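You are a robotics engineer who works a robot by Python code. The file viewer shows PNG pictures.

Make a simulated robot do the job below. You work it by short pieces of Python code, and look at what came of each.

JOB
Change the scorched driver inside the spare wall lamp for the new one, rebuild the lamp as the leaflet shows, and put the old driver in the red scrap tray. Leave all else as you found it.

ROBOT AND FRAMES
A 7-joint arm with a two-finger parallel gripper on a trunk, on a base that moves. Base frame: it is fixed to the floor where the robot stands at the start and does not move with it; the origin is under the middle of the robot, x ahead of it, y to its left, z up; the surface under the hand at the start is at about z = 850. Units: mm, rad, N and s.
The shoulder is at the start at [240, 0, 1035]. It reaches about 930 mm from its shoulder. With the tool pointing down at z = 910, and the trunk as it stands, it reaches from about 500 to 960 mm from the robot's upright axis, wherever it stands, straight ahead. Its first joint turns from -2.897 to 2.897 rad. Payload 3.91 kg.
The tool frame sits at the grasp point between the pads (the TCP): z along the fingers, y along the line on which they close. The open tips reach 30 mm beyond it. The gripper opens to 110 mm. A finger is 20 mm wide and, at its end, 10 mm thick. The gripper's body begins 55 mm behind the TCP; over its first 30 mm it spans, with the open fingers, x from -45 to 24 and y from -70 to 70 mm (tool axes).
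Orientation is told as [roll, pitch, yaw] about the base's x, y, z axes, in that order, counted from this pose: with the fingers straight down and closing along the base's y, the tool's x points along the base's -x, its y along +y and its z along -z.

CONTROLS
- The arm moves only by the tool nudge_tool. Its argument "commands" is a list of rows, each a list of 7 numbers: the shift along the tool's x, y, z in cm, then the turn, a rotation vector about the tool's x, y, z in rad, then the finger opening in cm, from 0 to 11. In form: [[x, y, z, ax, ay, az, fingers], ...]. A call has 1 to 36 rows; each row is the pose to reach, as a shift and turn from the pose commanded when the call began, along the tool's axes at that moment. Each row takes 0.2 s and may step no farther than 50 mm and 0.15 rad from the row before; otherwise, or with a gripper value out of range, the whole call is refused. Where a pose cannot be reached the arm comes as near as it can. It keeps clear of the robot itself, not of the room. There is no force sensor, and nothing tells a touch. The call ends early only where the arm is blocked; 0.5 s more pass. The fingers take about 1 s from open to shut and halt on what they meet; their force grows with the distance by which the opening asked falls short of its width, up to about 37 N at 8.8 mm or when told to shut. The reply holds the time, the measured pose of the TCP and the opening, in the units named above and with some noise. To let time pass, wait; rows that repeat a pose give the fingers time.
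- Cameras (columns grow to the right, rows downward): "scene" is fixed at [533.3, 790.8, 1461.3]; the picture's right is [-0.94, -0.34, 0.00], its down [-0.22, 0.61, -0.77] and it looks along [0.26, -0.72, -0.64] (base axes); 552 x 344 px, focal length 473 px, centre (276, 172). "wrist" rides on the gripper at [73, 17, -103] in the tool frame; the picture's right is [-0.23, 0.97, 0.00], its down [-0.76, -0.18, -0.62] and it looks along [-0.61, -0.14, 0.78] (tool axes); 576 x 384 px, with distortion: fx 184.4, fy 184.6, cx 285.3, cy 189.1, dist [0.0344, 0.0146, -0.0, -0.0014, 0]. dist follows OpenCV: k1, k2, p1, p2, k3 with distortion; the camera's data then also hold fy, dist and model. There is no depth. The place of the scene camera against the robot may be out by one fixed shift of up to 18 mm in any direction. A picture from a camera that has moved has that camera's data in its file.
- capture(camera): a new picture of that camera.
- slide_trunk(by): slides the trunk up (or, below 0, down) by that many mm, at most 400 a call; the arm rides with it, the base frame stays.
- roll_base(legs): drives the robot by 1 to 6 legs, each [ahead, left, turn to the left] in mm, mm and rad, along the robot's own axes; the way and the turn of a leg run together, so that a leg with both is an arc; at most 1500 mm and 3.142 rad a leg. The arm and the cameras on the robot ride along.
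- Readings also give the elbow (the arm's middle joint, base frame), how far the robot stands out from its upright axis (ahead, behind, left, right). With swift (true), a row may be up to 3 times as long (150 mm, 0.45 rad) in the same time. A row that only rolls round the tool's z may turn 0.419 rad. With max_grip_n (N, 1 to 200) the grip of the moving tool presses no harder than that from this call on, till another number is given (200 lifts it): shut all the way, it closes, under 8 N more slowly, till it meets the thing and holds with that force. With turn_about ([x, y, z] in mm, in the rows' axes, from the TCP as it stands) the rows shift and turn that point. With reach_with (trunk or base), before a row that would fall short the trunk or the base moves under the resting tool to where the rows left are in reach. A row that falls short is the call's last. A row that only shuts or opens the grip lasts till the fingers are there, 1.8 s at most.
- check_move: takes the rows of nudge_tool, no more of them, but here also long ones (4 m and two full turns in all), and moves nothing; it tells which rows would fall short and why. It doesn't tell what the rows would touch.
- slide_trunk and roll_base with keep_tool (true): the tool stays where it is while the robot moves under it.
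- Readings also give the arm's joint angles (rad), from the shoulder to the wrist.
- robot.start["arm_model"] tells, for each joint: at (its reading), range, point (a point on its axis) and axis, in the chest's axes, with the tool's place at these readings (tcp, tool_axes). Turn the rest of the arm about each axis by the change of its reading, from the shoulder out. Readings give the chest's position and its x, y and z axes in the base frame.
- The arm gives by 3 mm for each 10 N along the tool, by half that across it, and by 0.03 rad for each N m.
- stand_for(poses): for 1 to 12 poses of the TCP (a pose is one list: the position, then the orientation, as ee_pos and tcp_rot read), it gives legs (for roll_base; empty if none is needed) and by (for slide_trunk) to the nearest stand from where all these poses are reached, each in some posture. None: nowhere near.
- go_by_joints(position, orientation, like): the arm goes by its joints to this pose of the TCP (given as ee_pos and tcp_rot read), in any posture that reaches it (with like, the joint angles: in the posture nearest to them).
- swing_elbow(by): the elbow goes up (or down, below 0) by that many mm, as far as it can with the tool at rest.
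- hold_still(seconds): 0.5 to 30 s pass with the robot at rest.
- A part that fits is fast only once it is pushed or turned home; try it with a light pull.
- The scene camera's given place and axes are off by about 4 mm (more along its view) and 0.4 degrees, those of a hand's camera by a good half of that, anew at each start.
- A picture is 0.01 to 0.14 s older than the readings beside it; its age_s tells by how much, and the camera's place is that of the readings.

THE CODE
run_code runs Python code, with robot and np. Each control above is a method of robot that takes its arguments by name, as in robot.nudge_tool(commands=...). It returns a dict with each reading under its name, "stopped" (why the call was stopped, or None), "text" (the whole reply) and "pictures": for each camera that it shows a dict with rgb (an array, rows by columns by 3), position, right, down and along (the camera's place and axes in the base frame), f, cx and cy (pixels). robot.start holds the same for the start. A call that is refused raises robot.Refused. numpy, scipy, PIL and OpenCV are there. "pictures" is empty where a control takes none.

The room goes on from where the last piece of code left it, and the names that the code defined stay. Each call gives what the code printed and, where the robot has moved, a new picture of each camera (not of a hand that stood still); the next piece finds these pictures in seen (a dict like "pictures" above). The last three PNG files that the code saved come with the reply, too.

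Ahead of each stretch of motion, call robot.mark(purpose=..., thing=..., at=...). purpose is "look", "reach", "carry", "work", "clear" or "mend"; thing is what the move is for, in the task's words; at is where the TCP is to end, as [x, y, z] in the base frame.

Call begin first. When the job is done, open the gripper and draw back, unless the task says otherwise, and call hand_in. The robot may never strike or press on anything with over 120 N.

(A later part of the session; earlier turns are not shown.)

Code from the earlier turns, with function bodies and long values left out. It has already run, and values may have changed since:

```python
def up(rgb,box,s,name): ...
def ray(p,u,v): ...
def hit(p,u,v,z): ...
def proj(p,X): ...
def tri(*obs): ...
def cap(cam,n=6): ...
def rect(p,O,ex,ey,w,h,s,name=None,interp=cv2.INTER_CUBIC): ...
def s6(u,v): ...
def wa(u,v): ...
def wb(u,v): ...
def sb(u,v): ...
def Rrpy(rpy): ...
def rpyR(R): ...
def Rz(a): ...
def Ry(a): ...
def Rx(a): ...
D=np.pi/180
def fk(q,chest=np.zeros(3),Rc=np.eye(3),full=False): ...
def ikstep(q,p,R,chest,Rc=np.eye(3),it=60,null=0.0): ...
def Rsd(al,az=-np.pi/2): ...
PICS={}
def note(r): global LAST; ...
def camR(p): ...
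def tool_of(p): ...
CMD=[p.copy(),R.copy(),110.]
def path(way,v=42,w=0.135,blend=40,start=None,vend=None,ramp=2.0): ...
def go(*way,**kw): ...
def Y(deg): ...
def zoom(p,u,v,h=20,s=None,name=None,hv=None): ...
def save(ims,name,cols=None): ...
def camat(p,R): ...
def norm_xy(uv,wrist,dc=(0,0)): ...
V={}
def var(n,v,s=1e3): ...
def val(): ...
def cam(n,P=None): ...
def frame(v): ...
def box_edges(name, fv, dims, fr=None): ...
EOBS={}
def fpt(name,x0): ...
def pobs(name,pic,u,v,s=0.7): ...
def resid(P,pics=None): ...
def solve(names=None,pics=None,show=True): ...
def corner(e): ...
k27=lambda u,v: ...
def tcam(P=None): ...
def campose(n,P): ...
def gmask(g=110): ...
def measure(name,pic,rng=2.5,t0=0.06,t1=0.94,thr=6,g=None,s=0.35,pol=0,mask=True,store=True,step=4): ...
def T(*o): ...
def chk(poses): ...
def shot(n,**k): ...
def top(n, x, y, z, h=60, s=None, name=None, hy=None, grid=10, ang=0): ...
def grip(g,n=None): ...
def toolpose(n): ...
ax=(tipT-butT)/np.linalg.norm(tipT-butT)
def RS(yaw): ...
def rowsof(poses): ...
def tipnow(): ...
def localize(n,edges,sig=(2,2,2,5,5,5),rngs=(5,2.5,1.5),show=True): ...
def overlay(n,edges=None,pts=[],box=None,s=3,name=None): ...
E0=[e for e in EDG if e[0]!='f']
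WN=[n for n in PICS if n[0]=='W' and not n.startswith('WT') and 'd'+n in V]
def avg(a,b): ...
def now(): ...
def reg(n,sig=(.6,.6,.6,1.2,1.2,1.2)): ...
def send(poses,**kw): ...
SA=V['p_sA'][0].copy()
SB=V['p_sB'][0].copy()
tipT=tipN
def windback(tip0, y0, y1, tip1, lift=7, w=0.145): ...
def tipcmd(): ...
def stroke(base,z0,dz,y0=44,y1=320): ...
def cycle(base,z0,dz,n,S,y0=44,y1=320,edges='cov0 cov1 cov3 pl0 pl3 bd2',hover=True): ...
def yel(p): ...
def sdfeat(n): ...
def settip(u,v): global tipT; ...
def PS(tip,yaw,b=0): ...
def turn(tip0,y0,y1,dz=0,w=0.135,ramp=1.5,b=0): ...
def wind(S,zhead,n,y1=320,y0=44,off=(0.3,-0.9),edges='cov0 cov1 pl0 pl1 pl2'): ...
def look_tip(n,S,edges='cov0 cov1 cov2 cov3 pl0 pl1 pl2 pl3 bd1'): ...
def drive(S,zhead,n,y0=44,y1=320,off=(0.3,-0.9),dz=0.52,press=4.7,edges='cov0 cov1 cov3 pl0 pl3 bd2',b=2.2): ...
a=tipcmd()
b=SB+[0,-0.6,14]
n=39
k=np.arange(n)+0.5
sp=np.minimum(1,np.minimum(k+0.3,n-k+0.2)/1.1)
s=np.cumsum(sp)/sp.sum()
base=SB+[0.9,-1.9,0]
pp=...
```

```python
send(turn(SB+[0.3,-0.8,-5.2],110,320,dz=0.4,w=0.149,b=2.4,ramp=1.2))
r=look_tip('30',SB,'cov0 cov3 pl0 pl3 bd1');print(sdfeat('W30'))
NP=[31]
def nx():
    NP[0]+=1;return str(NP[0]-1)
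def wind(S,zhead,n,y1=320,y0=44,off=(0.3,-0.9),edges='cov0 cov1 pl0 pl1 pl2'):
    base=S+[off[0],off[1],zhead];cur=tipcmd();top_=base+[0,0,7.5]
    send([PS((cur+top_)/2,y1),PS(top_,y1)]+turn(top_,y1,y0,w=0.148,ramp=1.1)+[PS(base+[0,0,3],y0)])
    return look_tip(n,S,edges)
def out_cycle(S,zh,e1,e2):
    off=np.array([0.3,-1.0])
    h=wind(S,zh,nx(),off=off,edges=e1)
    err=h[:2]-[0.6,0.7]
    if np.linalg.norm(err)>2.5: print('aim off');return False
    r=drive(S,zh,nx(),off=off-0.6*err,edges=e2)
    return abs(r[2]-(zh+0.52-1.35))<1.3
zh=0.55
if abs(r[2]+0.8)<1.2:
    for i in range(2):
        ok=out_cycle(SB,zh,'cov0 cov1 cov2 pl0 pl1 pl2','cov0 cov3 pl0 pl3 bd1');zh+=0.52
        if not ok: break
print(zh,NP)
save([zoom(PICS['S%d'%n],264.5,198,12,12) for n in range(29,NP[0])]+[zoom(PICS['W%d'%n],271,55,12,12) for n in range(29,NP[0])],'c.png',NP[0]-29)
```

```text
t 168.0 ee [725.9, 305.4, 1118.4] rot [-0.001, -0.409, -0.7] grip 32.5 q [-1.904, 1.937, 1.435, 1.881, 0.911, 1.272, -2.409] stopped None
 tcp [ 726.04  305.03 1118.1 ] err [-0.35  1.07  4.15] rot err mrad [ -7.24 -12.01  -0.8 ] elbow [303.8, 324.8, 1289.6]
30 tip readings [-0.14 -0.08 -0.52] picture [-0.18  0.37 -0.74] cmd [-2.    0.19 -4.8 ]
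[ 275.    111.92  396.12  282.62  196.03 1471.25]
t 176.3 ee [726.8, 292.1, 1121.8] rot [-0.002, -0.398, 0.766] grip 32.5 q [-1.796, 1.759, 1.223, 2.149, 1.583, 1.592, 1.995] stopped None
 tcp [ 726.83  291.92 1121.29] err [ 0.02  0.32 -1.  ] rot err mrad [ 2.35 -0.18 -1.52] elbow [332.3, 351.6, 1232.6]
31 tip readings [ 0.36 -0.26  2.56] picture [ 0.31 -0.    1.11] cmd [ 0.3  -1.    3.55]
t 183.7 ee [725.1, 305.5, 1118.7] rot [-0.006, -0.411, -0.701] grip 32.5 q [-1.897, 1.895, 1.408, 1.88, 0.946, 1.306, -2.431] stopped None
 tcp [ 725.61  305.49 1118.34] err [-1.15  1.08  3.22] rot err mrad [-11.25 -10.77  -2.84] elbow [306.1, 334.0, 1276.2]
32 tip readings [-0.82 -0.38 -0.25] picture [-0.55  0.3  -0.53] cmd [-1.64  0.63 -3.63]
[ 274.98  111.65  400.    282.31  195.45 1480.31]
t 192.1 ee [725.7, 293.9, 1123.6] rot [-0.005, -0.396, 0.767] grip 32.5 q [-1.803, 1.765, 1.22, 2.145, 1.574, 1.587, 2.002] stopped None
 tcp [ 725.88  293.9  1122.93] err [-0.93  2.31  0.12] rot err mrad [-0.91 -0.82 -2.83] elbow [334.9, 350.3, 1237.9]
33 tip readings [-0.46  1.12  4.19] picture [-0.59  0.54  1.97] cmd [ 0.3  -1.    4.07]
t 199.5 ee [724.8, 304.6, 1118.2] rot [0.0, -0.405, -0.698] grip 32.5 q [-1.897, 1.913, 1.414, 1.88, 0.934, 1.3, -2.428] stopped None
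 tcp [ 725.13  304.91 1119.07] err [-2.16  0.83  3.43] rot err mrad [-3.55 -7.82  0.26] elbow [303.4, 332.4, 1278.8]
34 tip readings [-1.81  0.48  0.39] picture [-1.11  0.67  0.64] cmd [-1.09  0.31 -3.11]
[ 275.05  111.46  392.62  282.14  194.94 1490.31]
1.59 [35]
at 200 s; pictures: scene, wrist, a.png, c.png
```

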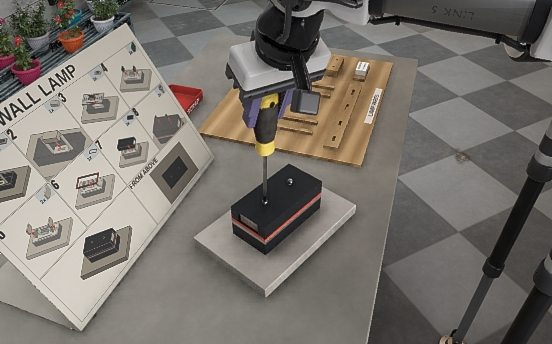

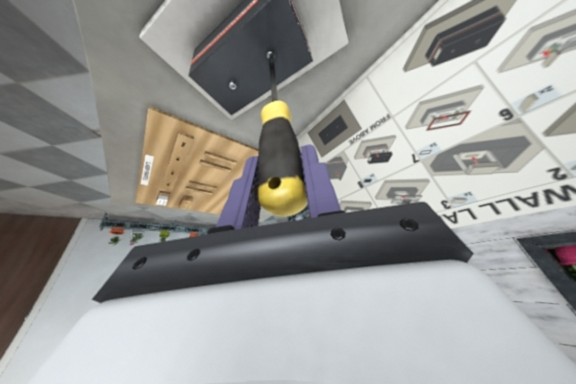

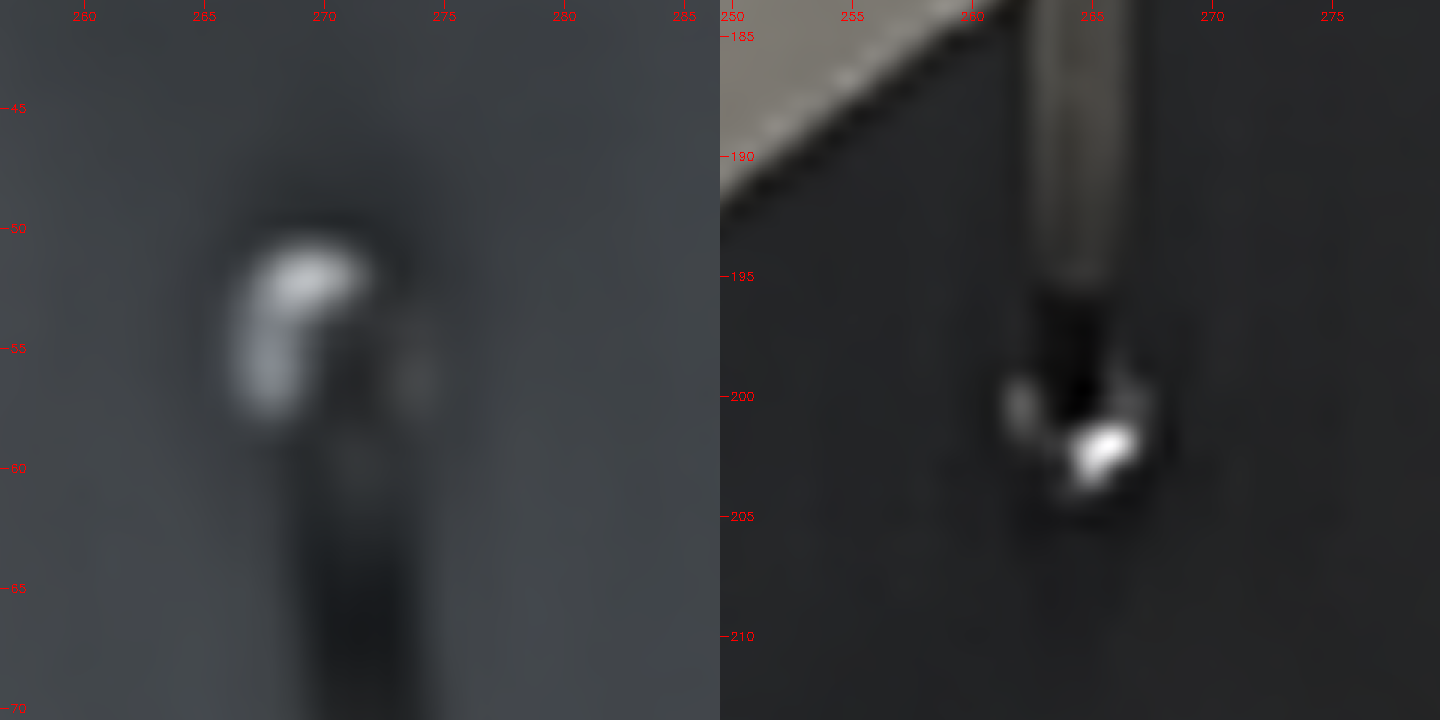

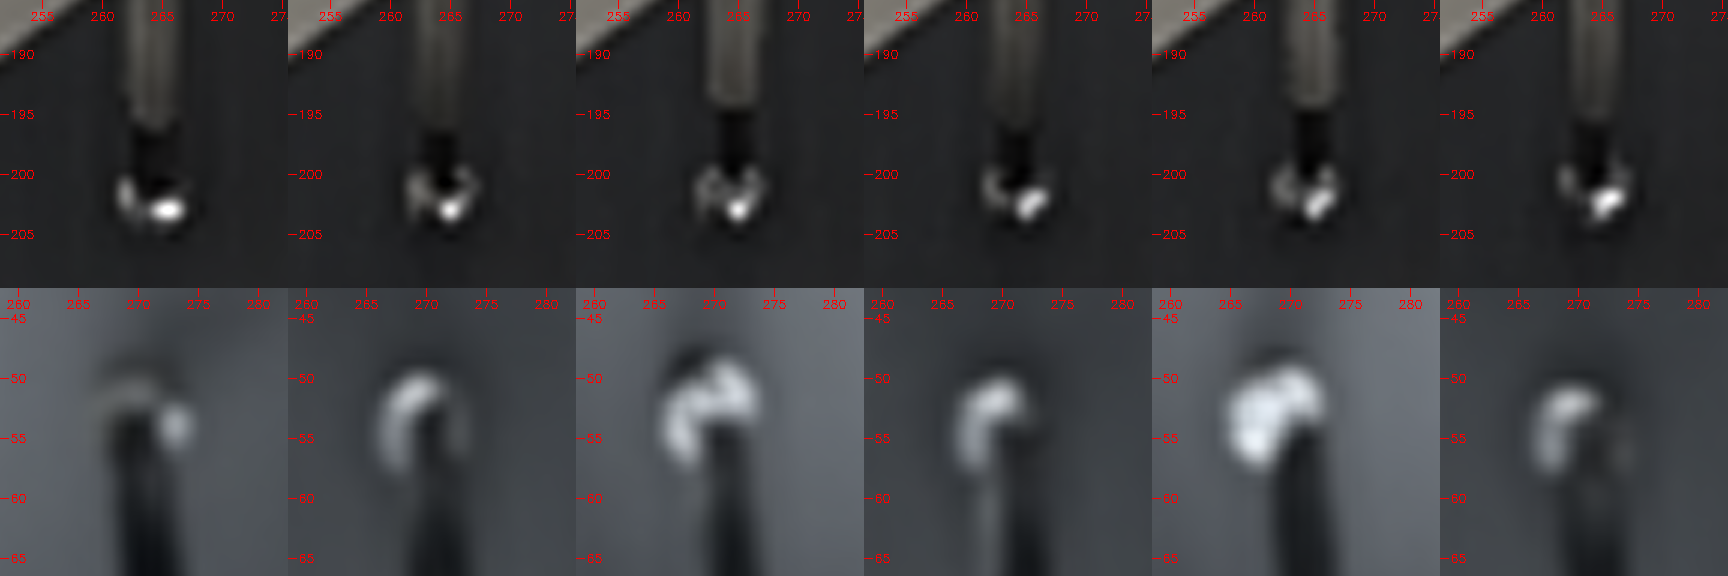

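```python
settip(270.9,54.2)
def out_cycle(S,zh,e1,e2,ref=(0.3,0.4)):
    off=np.array([0.3,-1.0])
    h=wind(S,zh+0.6,nx(),off=off,edges=e1)
    err=h[:2]-ref
    if np.linalg.norm(err)>2.5: print('aim off');return False
    r=drive(S,zh,nx(),off=off-0.5*err,edges=e2,b=2.0)
    return abs(r[2]-(zh+0.52-1.35))<1.3
for i in range(3):
    ok=out_cycle(SB,zh,'cov0 cov1 cov2 pl0 pl1 pl2','cov0 cov3 pl0 pl3 bd1');zh+=0.52
    if not ok: break
print(zh,NP)
save([zoom(PICS['S%d'%n],264.5,198,12,12) for n in range(35,NP[0])]+[zoom(PICS['W%d'%n],271,55,12,12) for n in range(35,NP[0])],'c.png',NP[0]-35)
```

```text
tipT [ 63.4   -1.15 173.44] -> [ 62.31  -0.49 173.45]
t 207.9 ee [726.1, 289.6, 1124.5] rot [-0.003, -0.394, 0.766] grip 32.5 q [-1.801, 1.773, 1.223, 2.147, 1.567, 1.581, 1.995] stopped None
 tcp [ 726.    290.33 1123.5 ] err [-0.54 -0.09 -0.03] rot err mrad [-0.92  1.5  -1.03] elbow [333.9, 347.1, 1236.1]
35 tip readings [-0.52 -1.27  5.14] picture [ 0.09 -0.69  3.17] cmd [ 0.3  -1.    5.19]
t 215.3 ee [725.3, 305.6, 1120.8] rot [0.0, -0.407, -0.703] grip 32.6 q [-1.902, 1.913, 1.415, 1.881, 0.932, 1.295, -2.421] stopped None
 tcp [ 725.26  305.24 1120.25] err [-0.42  0.66  4.5 ] rot err mrad [ -4.52 -10.74  -4.29] elbow [303.0, 329.0, 1283.5]
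36 tip readings [0.02 0.47 2.02] picture [-0.42  0.89  1.76] cmd [-1.51  0.67 -2.59]
[ 275.04  111.24  390.56  281.92  194.41 1502.06]
t 223.5 ee [725.2, 290.0, 1123.8] rot [0.0, -0.396, 0.77] grip 32.5 q [-1.785, 1.737, 1.206, 2.15, 1.593, 1.621, 1.99] stopped None
 tcp [ 725.91  290.03 1123.54] err [-0.64 -0.38 -0.51] rot err mrad [2.04 1.63 2.38] elbow [335.2, 353.2, 1226.4]
37 tip readings [-0.65 -0.99  5.2 ] picture [-0.13 -0.43  3.2 ] cmd [ 0.3  -1.    5.71]
t 230.9 ee [724.6, 305.8, 1120.4] rot [0.0, -0.401, -0.7] grip 32.5 q [-1.902, 1.934, 1.428, 1.881, 0.918, 1.285, -2.414] stopped None
 tcp [ 724.66  305.42 1120.81] err [-1.12  0.97  4.54] rot err mrad [-1.04 -6.24 -0.96] elbow [302.3, 327.7, 1288.6]
38 tip readings [-1.38  1.31  2.53] picture [-0.97  1.47  2.68] cmd [-1.4   0.54 -2.07]
[ 275.05  111.14  381.19  281.78  193.87 1515.81]
2.6300000000000003 [39]
at 231 s; pictures: scene, wrist, a.png, c.png
```

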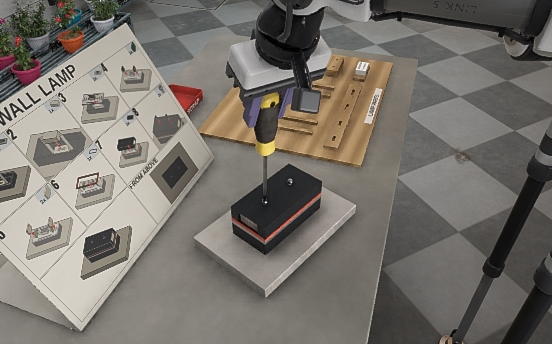

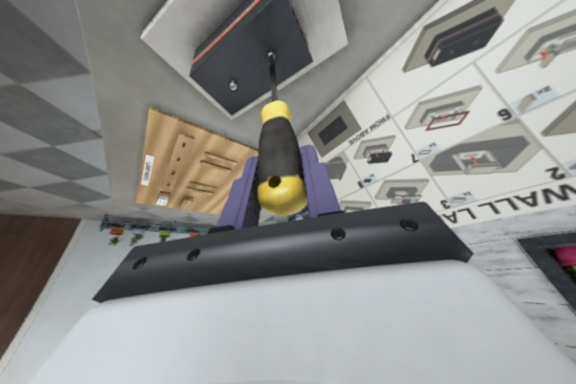

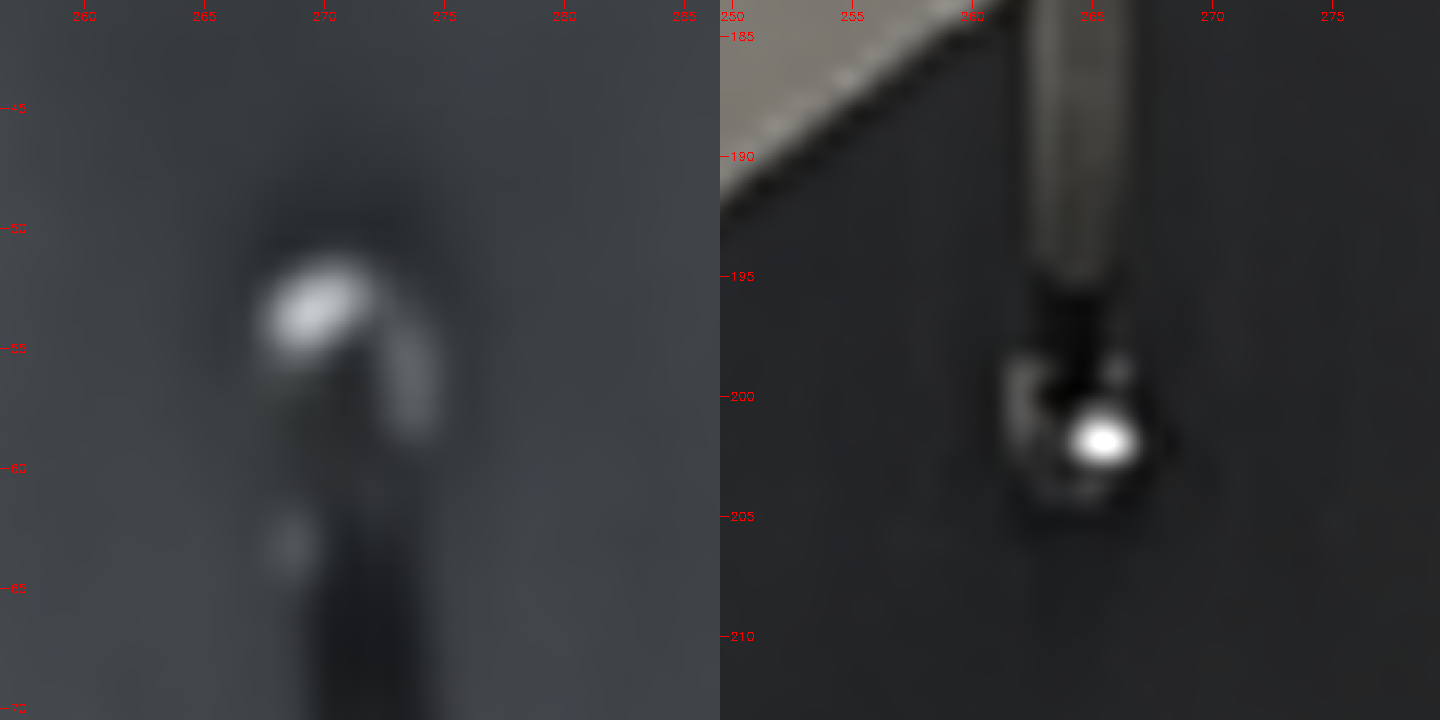

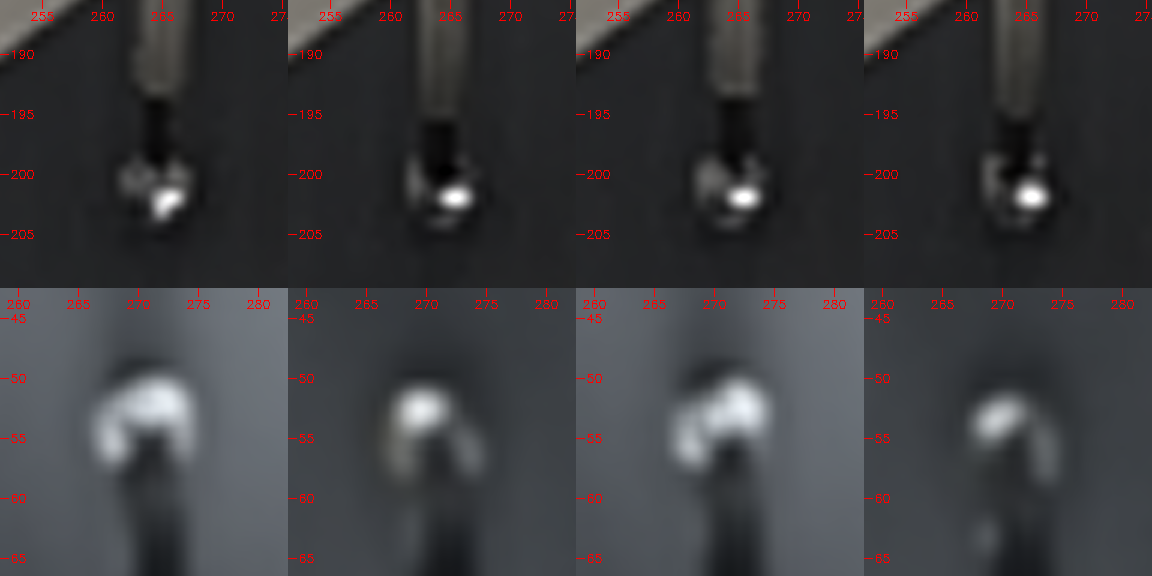

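```python
settip(271.2,55.3)
t,R=toolpose('W38');z=(t+R@tipT-SB)[2];print(z);tipT=tipT*1.0-ax*(-(z-(zh-1.35)))*0.0
# keep the seated reading at head-1.35 by shortening the tool along its axis
tipT=tipT+ax*(z-(zh-1.35))*(1);print(tipT,(t+R@tipT-SB))
```

```text
tipT [ 62.31  -0.49 173.45] -> [ 61.25  -0.42 173.42]
3.1240507015764933
[ 61.96  -0.41 175.12] [-0.18  0.9   1.28]
at 231 s; pictures: none, as the robot has not moved
```

```python
n0=NP[0]
for i in range(3):
    ok=out_cycle(SB,zh,'cov0 cov1 cov2 pl0 pl1 pl2','cov0 cov3 pl0 pl3 bd1',ref=(0.1,0.5));zh+=0.52
    if not ok: break
print(zh,NP)
save([zoom(PICS['S%d'%n],264.5,198,12,12) for n in range(n0,NP[0])]+[zoom(PICS['W%d'%n],271,55,12,12) for n in range(n0,NP[0])],'c.png',NP[0]-n0)
```

```text
t 239.0 ee [723.5, 291.4, 1125.7] rot [-0.004, -0.395, 0.769] grip 32.5 q [-1.801, 1.77, 1.215, 2.147, 1.567, 1.59, 1.997] stopped None
 tcp [ 724.9   291.54 1125.42] err [-1.01  1.84 -0.56] rot err mrad [-1.55 -0.41 -0.76] elbow [332.1, 348.9, 1238.5]
39 tip readings [-0.63  0.55  5.67] picture [0.46 0.43 3.78] cmd [ 0.3  -1.    6.23]
t 246.3 ee [723.3, 304.6, 1120.7] rot [0.001, -0.403, -0.698] grip 32.2 q [-1.902, 1.916, 1.41, 1.881, 0.934, 1.3, -2.428] stopped None
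 tcp [ 723.72  305.1  1121.08] err [-0.89  0.47  2.88] rot err mrad [-1.51 -7.98  1.57] elbow [302.8, 331.8, 1282.3]
40 tip readings [-1.2   0.36  1.41] picture [-0.55  0.83  1.41] cmd [-1.8   0.16 -1.55]
[ 275.08  110.96  376.56  281.66  193.38 1527.81]
t 254.6 ee [724.0, 290.3, 1127.0] rot [-0.004, -0.397, 0.771] grip 32.2 q [-1.785, 1.737, 1.194, 2.149, 1.588, 1.63, 1.99] stopped None
 tcp [ 724.65  290.43 1127.05] err [-1.25  0.73  0.56] rot err mrad [ 1.38 -2.24  2.95] elbow [336.0, 352.1, 1227.3]
41 tip readings [-0.56  0.01  7.34] picture [ 0.27 -0.26  5.07] cmd [ 0.3  -1.    6.75]
t 261.9 ee [724.4, 306.7, 1123.0] rot [0.0, -0.402, -0.699] grip 32.3 q [-1.904, 1.943, 1.428, 1.874, 0.906, 1.286, -2.407] stopped None
 tcp [ 724.53  306.59 1122.89] err [-0.18  1.61  4.17] rot err mrad [-2.56 -6.26 -1.2 ] elbow [306.3, 328.5, 1287.3]
42 tip readings [-0.73  1.63  3.21] picture [-1.05  2.08  2.96] cmd [-1.7   0.51 -1.03]
[ 275.12  110.86  364.19  281.46  192.94 1540.5 ]
t 270.2 ee [724.7, 291.5, 1127.4] rot [-0.002, -0.394, 0.77] grip 32.3 q [-1.799, 1.77, 1.215, 2.145, 1.567, 1.592, 1.993] stopped None
 tcp [ 725.33  291.64 1126.76] err [-0.58  1.94 -0.25] rot err mrad [-1.07  1.93  2.25] elbow [337.4, 349.5, 1236.4]
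43 tip readings [-0.65  0.76  6.99] picture [-0.17  0.3   4.7 ] cmd [ 0.3  -1.    7.27]
t 277.7 ee [724.4, 305.6, 1122.9] rot [-0.001, -0.402, -0.702] grip 32.3 q [-1.902, 1.927, 1.412, 1.876, 0.922, 1.3, -2.417] stopped None
 tcp [ 724.41  305.29 1122.  ] err [-0.52  0.59  2.77] rot err mrad [-2.1  -5.72 -2.93] elbow [303.9, 329.6, 1282.6]
44 tip readings [-0.96  0.41  2.32] picture [-0.55  1.15  2.07] cmd [-1.48  0.23 -0.51]
[ 275.11  110.56  358.25  281.36  192.53 1539.  ]
4.19 [45]
at 278 s; pictures: scene, wrist, a.png, c.png
```

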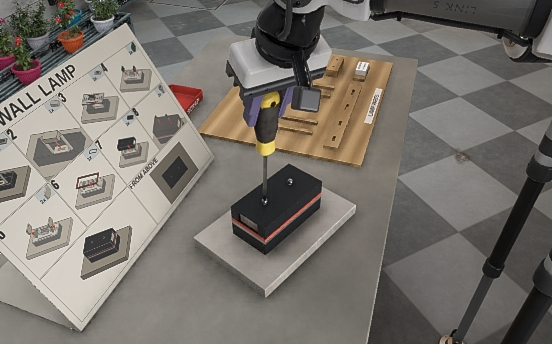

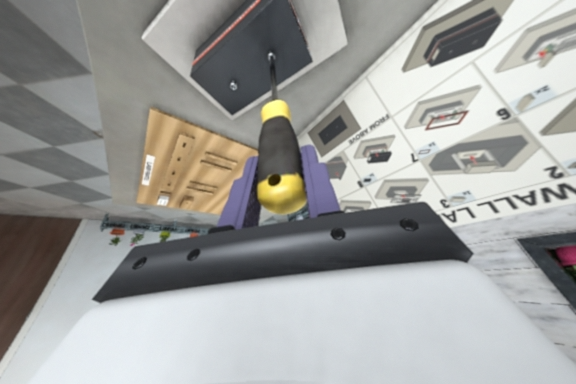

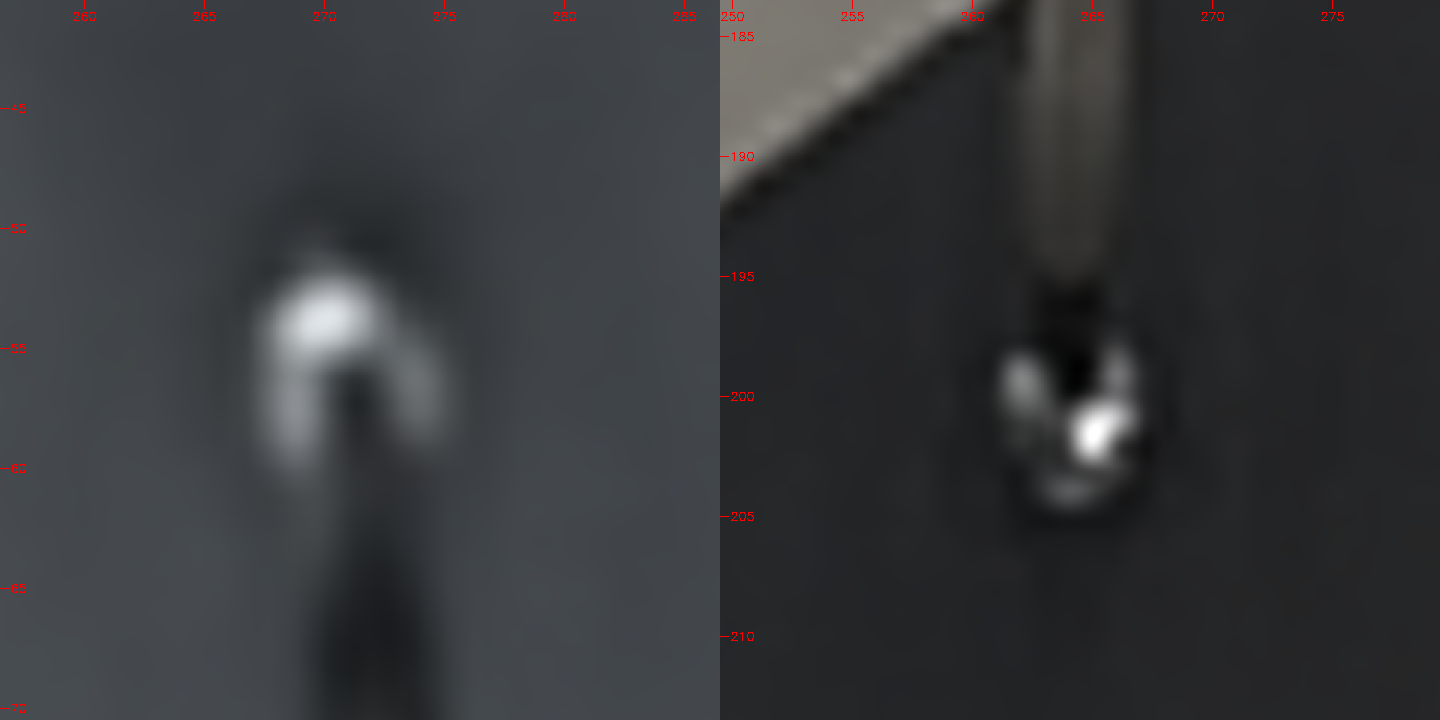

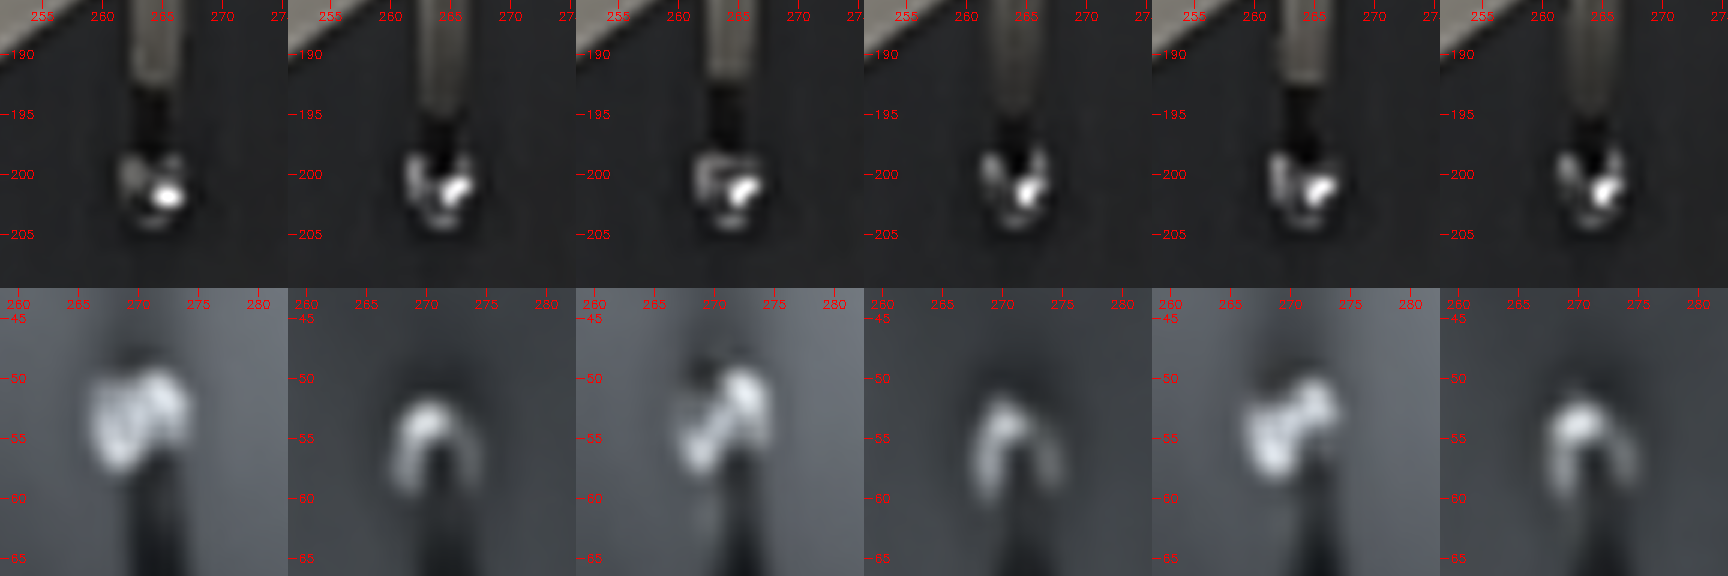

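```python
robot.mark(purpose='carry',thing='screwdriver back to the board',at=[944,-163,879])
way=[PS(SB+[0,0,12],320),PS(SB+[0,-3,32],312),([765,190,1148],Y(225),0),([825,50,1125],Y(125),0),([905,-95,1030],Rsd(56*D),0),([944.3,-160,935],Rsd(32*D,-89.1*D),0)]
pp=path(way,blend=[4,15,60,60,50],w=0.145)
print(len(pp),min((p+R@tipT)[2] for p,R,g in pp[3:-8]),chk(pp[1::2]))
send(pp)
```

```text
34 936.1469262529288 every row is in reach
t 285.6 ee [943.9, -159.8, 936.4] rot [-0.002, 1.013, 1.582] grip 32.3 q [-0.766, 1.061, 1.304, 1.506, 1.271, 1.175, 1.031] stopped None
 tcp [ 944.54 -159.22  935.96] err [0.24 0.78 0.96] rot err mrad [-1.43 -0.43 -3.  ] elbow [634.2, 195.3, 990.7]
at 286 s; pictures: scene, wrist
```

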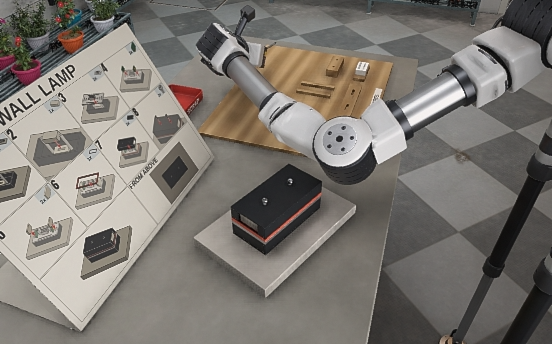

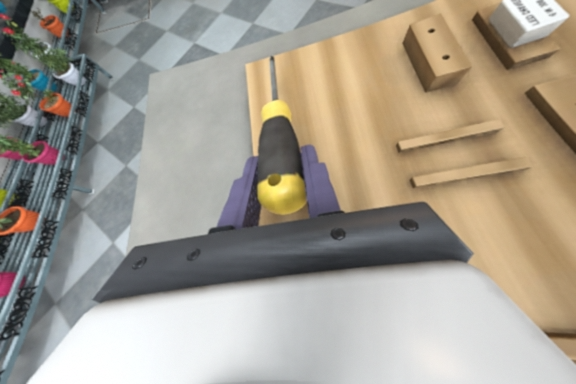

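```python
r=note(robot.swing_elbow(by=125));print(r['elbow'])
go(([944.2,-163.0,895],Rsd(25.5*D,-89.1*D),0),([944.2,-163.0,877.8],Rsd(24.5*D,-89.1*D),0),v=14,w=0.05,blend=6)
w=shot('45')
send([(CMD[0],CMD[1],36),(CMD[0],CMD[1],44),(CMD[0],CMD[1],52)])
w=shot('46')
save([zoom(PICS[n],280,135,50,5,hv=90) for n in('W7','W45','W46')],'a.png')
```

```text
t 287.1 ee [943.4, -160.6, 936.3] rot [-0.001, 1.013, 1.584] grip 32.3 q [-0.782, 1.475, 1.759, 1.508, 0.668, 0.831, 1.307] stopped None
[657.5, 228.1, 1117.4]
t 288.5 ee [944.7, -161.8, 880.6] rot [-0.003, 1.146, 1.587] grip 32.3 q [-0.787, 1.274, 1.737, 1.414, 0.66, 0.853, 1.473] stopped None
 tcp [ 944.6  -161.34  880.5 ] err [0.4  1.66 2.7 ] rot err mrad [-3.06 -0.5   2.72] elbow [647.5, 216.3, 1048.2]
t 289.3 ee [944.9, -161.6, 880.5] rot [0.0, 1.151, 1.589] grip 51.8 q [-0.789, 1.272, 1.737, 1.414, 0.658, 0.855, 1.473] stopped None
 tcp [ 944.73 -161.12  880.43] err [0.53 1.88 2.63] rot err mrad [-7.73  0.51  2.77] elbow [646.4, 215.7, 1046.9]
at 289 s; pictures: scene, wrist, a.png
```

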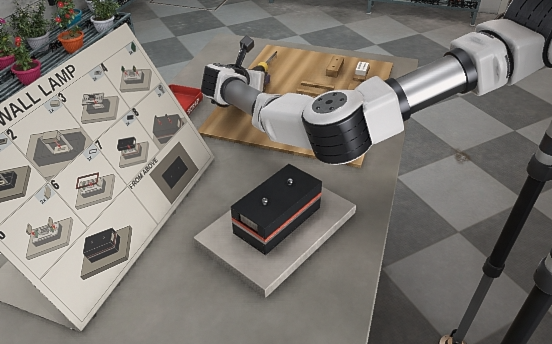

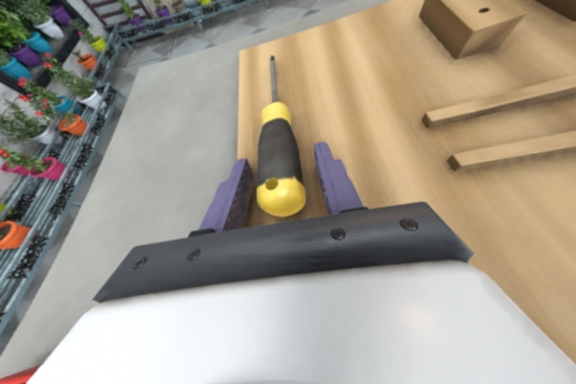

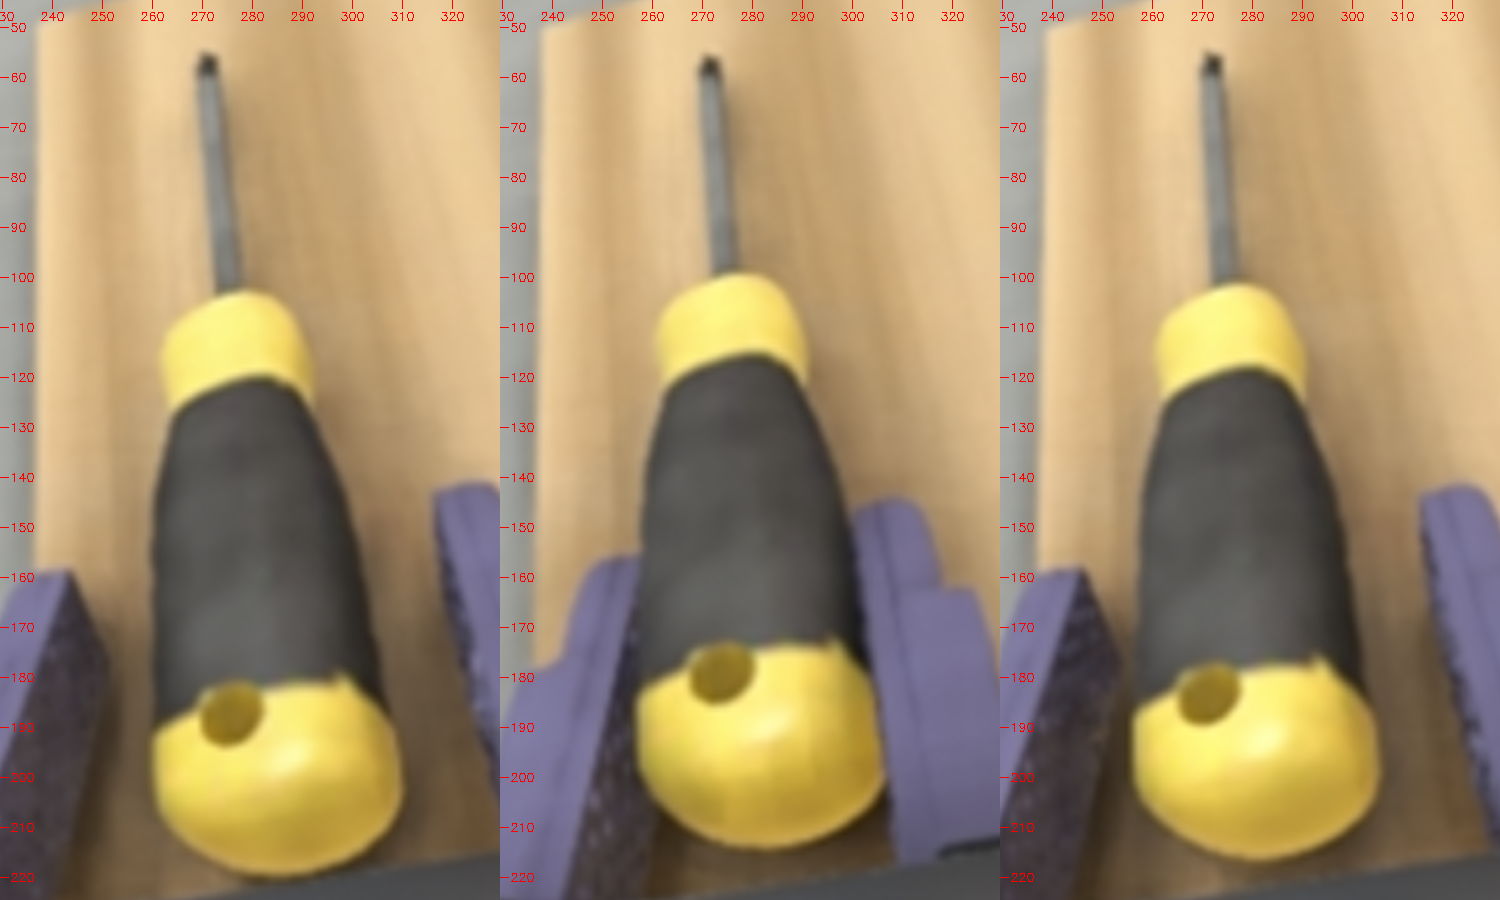

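```python
ACT=list(WN)+['S0','WT1','WT2']
def ba(extra=[],show=['mt','mr','lamp','cov']):
    names=[n for n in V if not n.startswith('dW') or n[1:] in ACT]
    solve(names,ACT,show=show)
robot.mark(purpose='clear',thing='screwdriver',at=[940,-140,950])
up_=[([942,-150,925],Rsd(30*D,-89.1*D),54),([900,-60,1020],Rsd(60*D),40)]
HA=SA+[0,0,3.4]
pp=path(up_+[([HA[0]+10,HA[1]-40,1030],Y(90),22),([HA[0],HA[1],HA[2]+30+16],Y(90),20)],blend=[25,70,35])
robot.mark(purpose='reach',thing='first cover screw',at=[float(HA[0]),float(HA[1]),962])
send(pp)
w=shot('47')
overlay('W47',E0,[HA,SB+[0,0,3.4]],(130,0,450,230),4.5,'a.png')
```

```text
t 292.9 ee [710.6, 240.1, 984.6] rot [-0.002, -0.001, 1.572] grip 21.1 q [-1.696, 1.822, 1.618, 2.135, 1.384, 1.398, 1.155] stopped None
 tcp [711.39 239.57 983.74] err [0.08 0.79 0.07] rot err mrad [ 1.13 -0.69  1.05] elbow [371.8, 352.4, 1244.1]
at 293 s; pictures: scene, wrist, a.png
```

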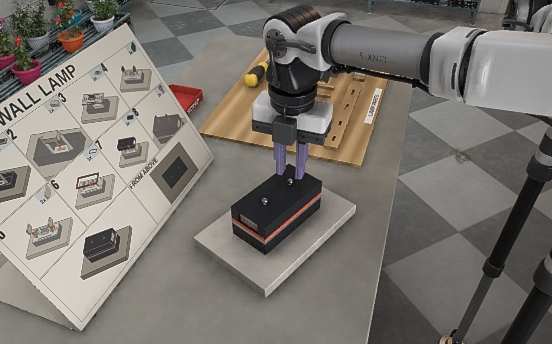

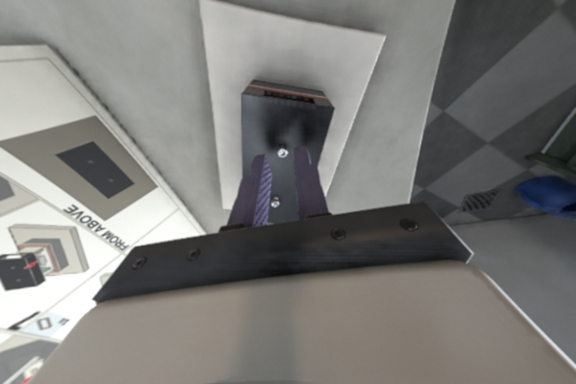

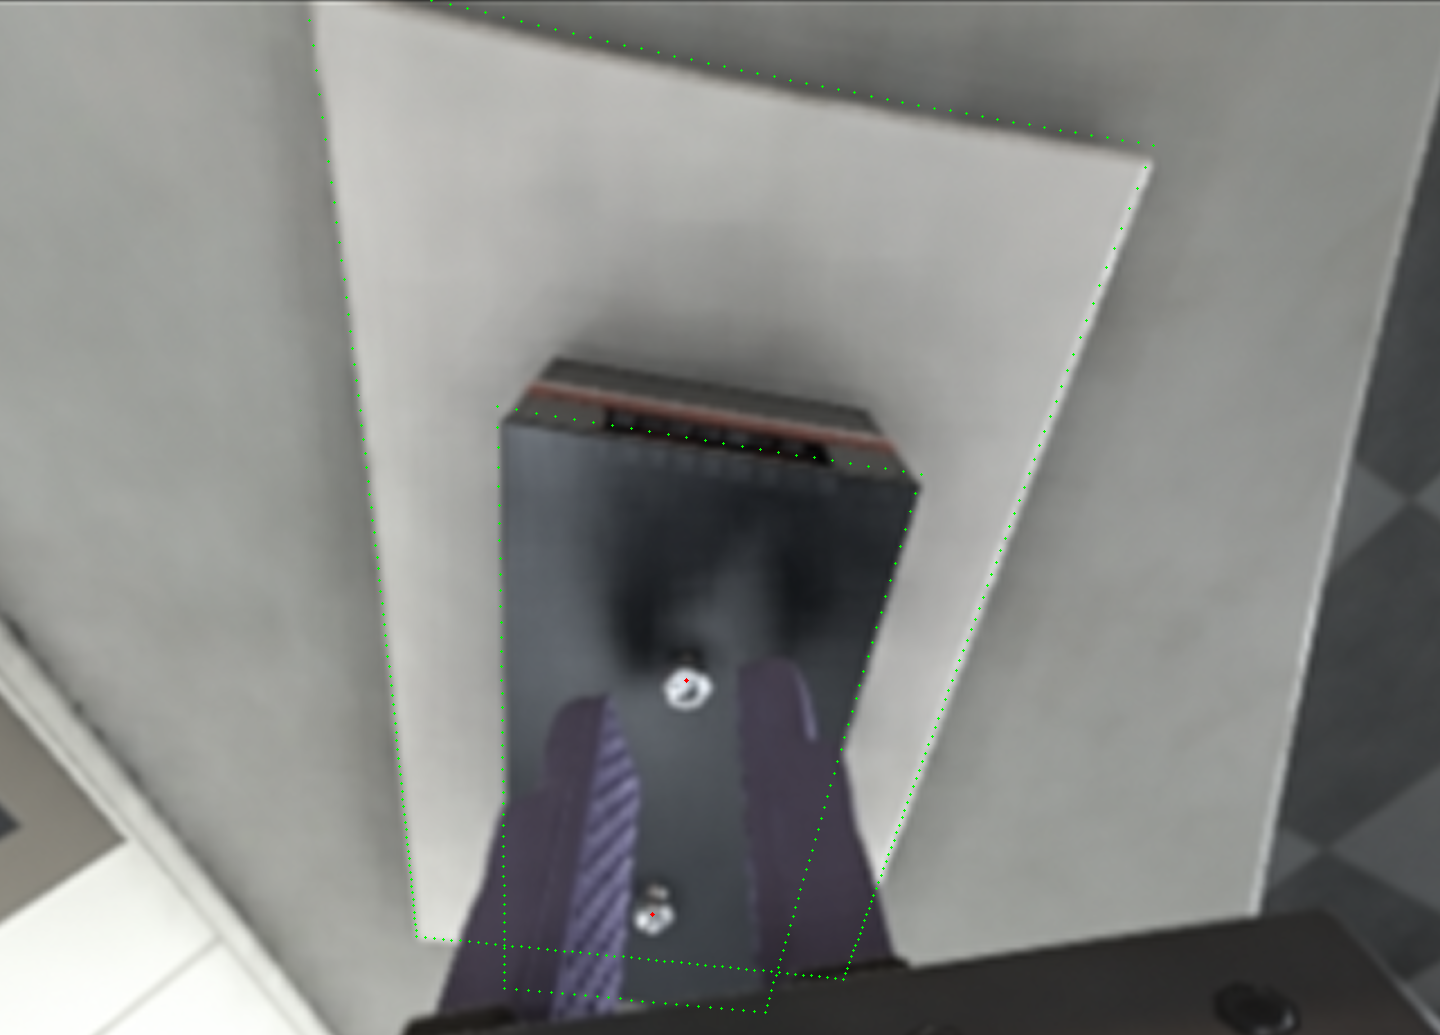

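```python
def drop(pic):
    for k in [k for k in EOBS if k[1]==pic]: EOBS.pop(k)
SIG=np.array([.6,.6,.6,1.2,1.2,1.2])
def add(pic,edges,rngs=(4,2),t=None):
    drop(pic);V['d'+pic][2][:]=SIG
    if pic not in ACT: ACT.append(pic)
    print(pic,[(e,measure(e,pic,rng=rngs[0])) for e in edges.split()])
    PICS[pic]['edges']=edges
add('W47','cov0 cov2 cov3 pl0 pl3')
pobs('pl3','W47',130+1152/4.5-.5,162/4.5-.5,1.0);pobs('pl1','W47',130+417/4.5-.5,939/4.5-.5,.7);pobs('cov3','W47',130+918/4.5-.5,487/4.5-.5,.7);pobs('cov0','W47',130+502/4.5-.5,422/4.5-.5,.7)
for n in('W12','W19','W13','W14'): V['d'+n][0][:]=0
add('W12','cov0 cov2 pl0',(3,));add('W19','cov2 cov3 cov1 pl2 pl3',(3,));add('W13','cov0 cov3 pl0 pl3 bd2',(3,));add('W14','cov0 cov1 pl0 pl1',(3,))
ba(show=['mt','mr','lamp','cov','pl','p_sA','p_sB','dW47','dW12','dW19','dW13','dW14','dW4','dW3'])
save([overlay(n,E0,[],(130,0,450,130),4.5) for n in('W19','W14')],'a.png',1)
overlay('W47',E0,[HA,SB+[0,0,3.4]],(130,0,450,230),4.5,'b.png')
```

```text
W47 [('cov0', (15, -0.15, 0.14)), ('cov2', (10, 0.62, 0.08)), ('cov3', (21, -1.46, 2.37)), ('pl0', (45, -0.26, 0.22)), ('pl3', (33, -2.57, 0.21))]
W12 [('cov0', (28, 0.29, 0.26)), ('cov2', (26, -0.09, 0.53)), ('pl0', (27, 0.19, 0.1))]
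W19 [('cov2', (23, 1.2, 0.05)), ('cov3', (16, -2.19, 0.11)), ('cov1', (17, 1.58, 0.14)), ('pl2', (31, -2.2, 1.38)), ('pl3', (15, -1.95, 0.14))]
W13 [('cov0', (28, 0.01, 0.43)), ('cov3', (15, 0.23, 0.04)), ('pl0', (38, 0.04, 0.65)), ('pl3', (30, 0.47, 0.1)), ('bd2', (24, 0.17, 1.19))]
W14 [('cov0', (22, 0.57, 1.17)), ('cov1', (11, 0.37, 0.07)), ('pl0', (35, 0.85, 0.45)), ('pl1', (20, 0.62, 0.1))]
mt [0.2  2.33 1.09] +- [0.31 0.17 0.43]
mr [ 0.61 -1.15 -2.94] +- [0.73 1.08 0.99]
lamp [722.77 267.99  68.98] +- [0.26 0.25 0.07]
cov [ 71.37  36.29 930.97] +- [0.19 0.1  0.54]
pl [119.24  79.14 868.93] +- [0.3  0.22 0.69]
dW3 [ 0.54 -0.63  0.7  -1.27  0.37  0.58] +- [0.27 0.26 0.3  0.93 1.08 0.99]
dW4 [ 0.67  1.12 -0.47  0.29 -0.3  -0.51] +- [0.25 0.24 0.3  1.   1.07 1.  ]
p_sA [711.26 239.27 934.81] +- [0.31 0.29 0.74]
p_sB [733.65 297.54 934.33] +- [0.37 0.42 0.77]
dW12 [-0.31  0.12 -0.01  0.11  0.15  0.03] +- [0.39 0.57 0.51 1.19 1.12 1.14]
dW13 [ 0.13  0.26 -0.01  0.37 -0.02 -1.08] +- [0.37 0.42 0.51 1.1  1.07 0.94]
dW14 [-0.28  0.05 -0.23  0.03  0.71 -0.44] +- [0.42 0.43 0.51 1.07 1.1  1.16]
dW19 [-0.27 -1.22  0.35 -0.25  1.51  0.72] +- [0.46 0.39 0.42 1.1  1.13 1.16]
dW47 [-0.06 -0.38  0.03 -0.55  0.14  0.02] +- [0.26 0.32 0.4  1.14 1.11 1.07]
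rms 0.5589746933505627
at 293 s; pictures: a.png, b.png
```

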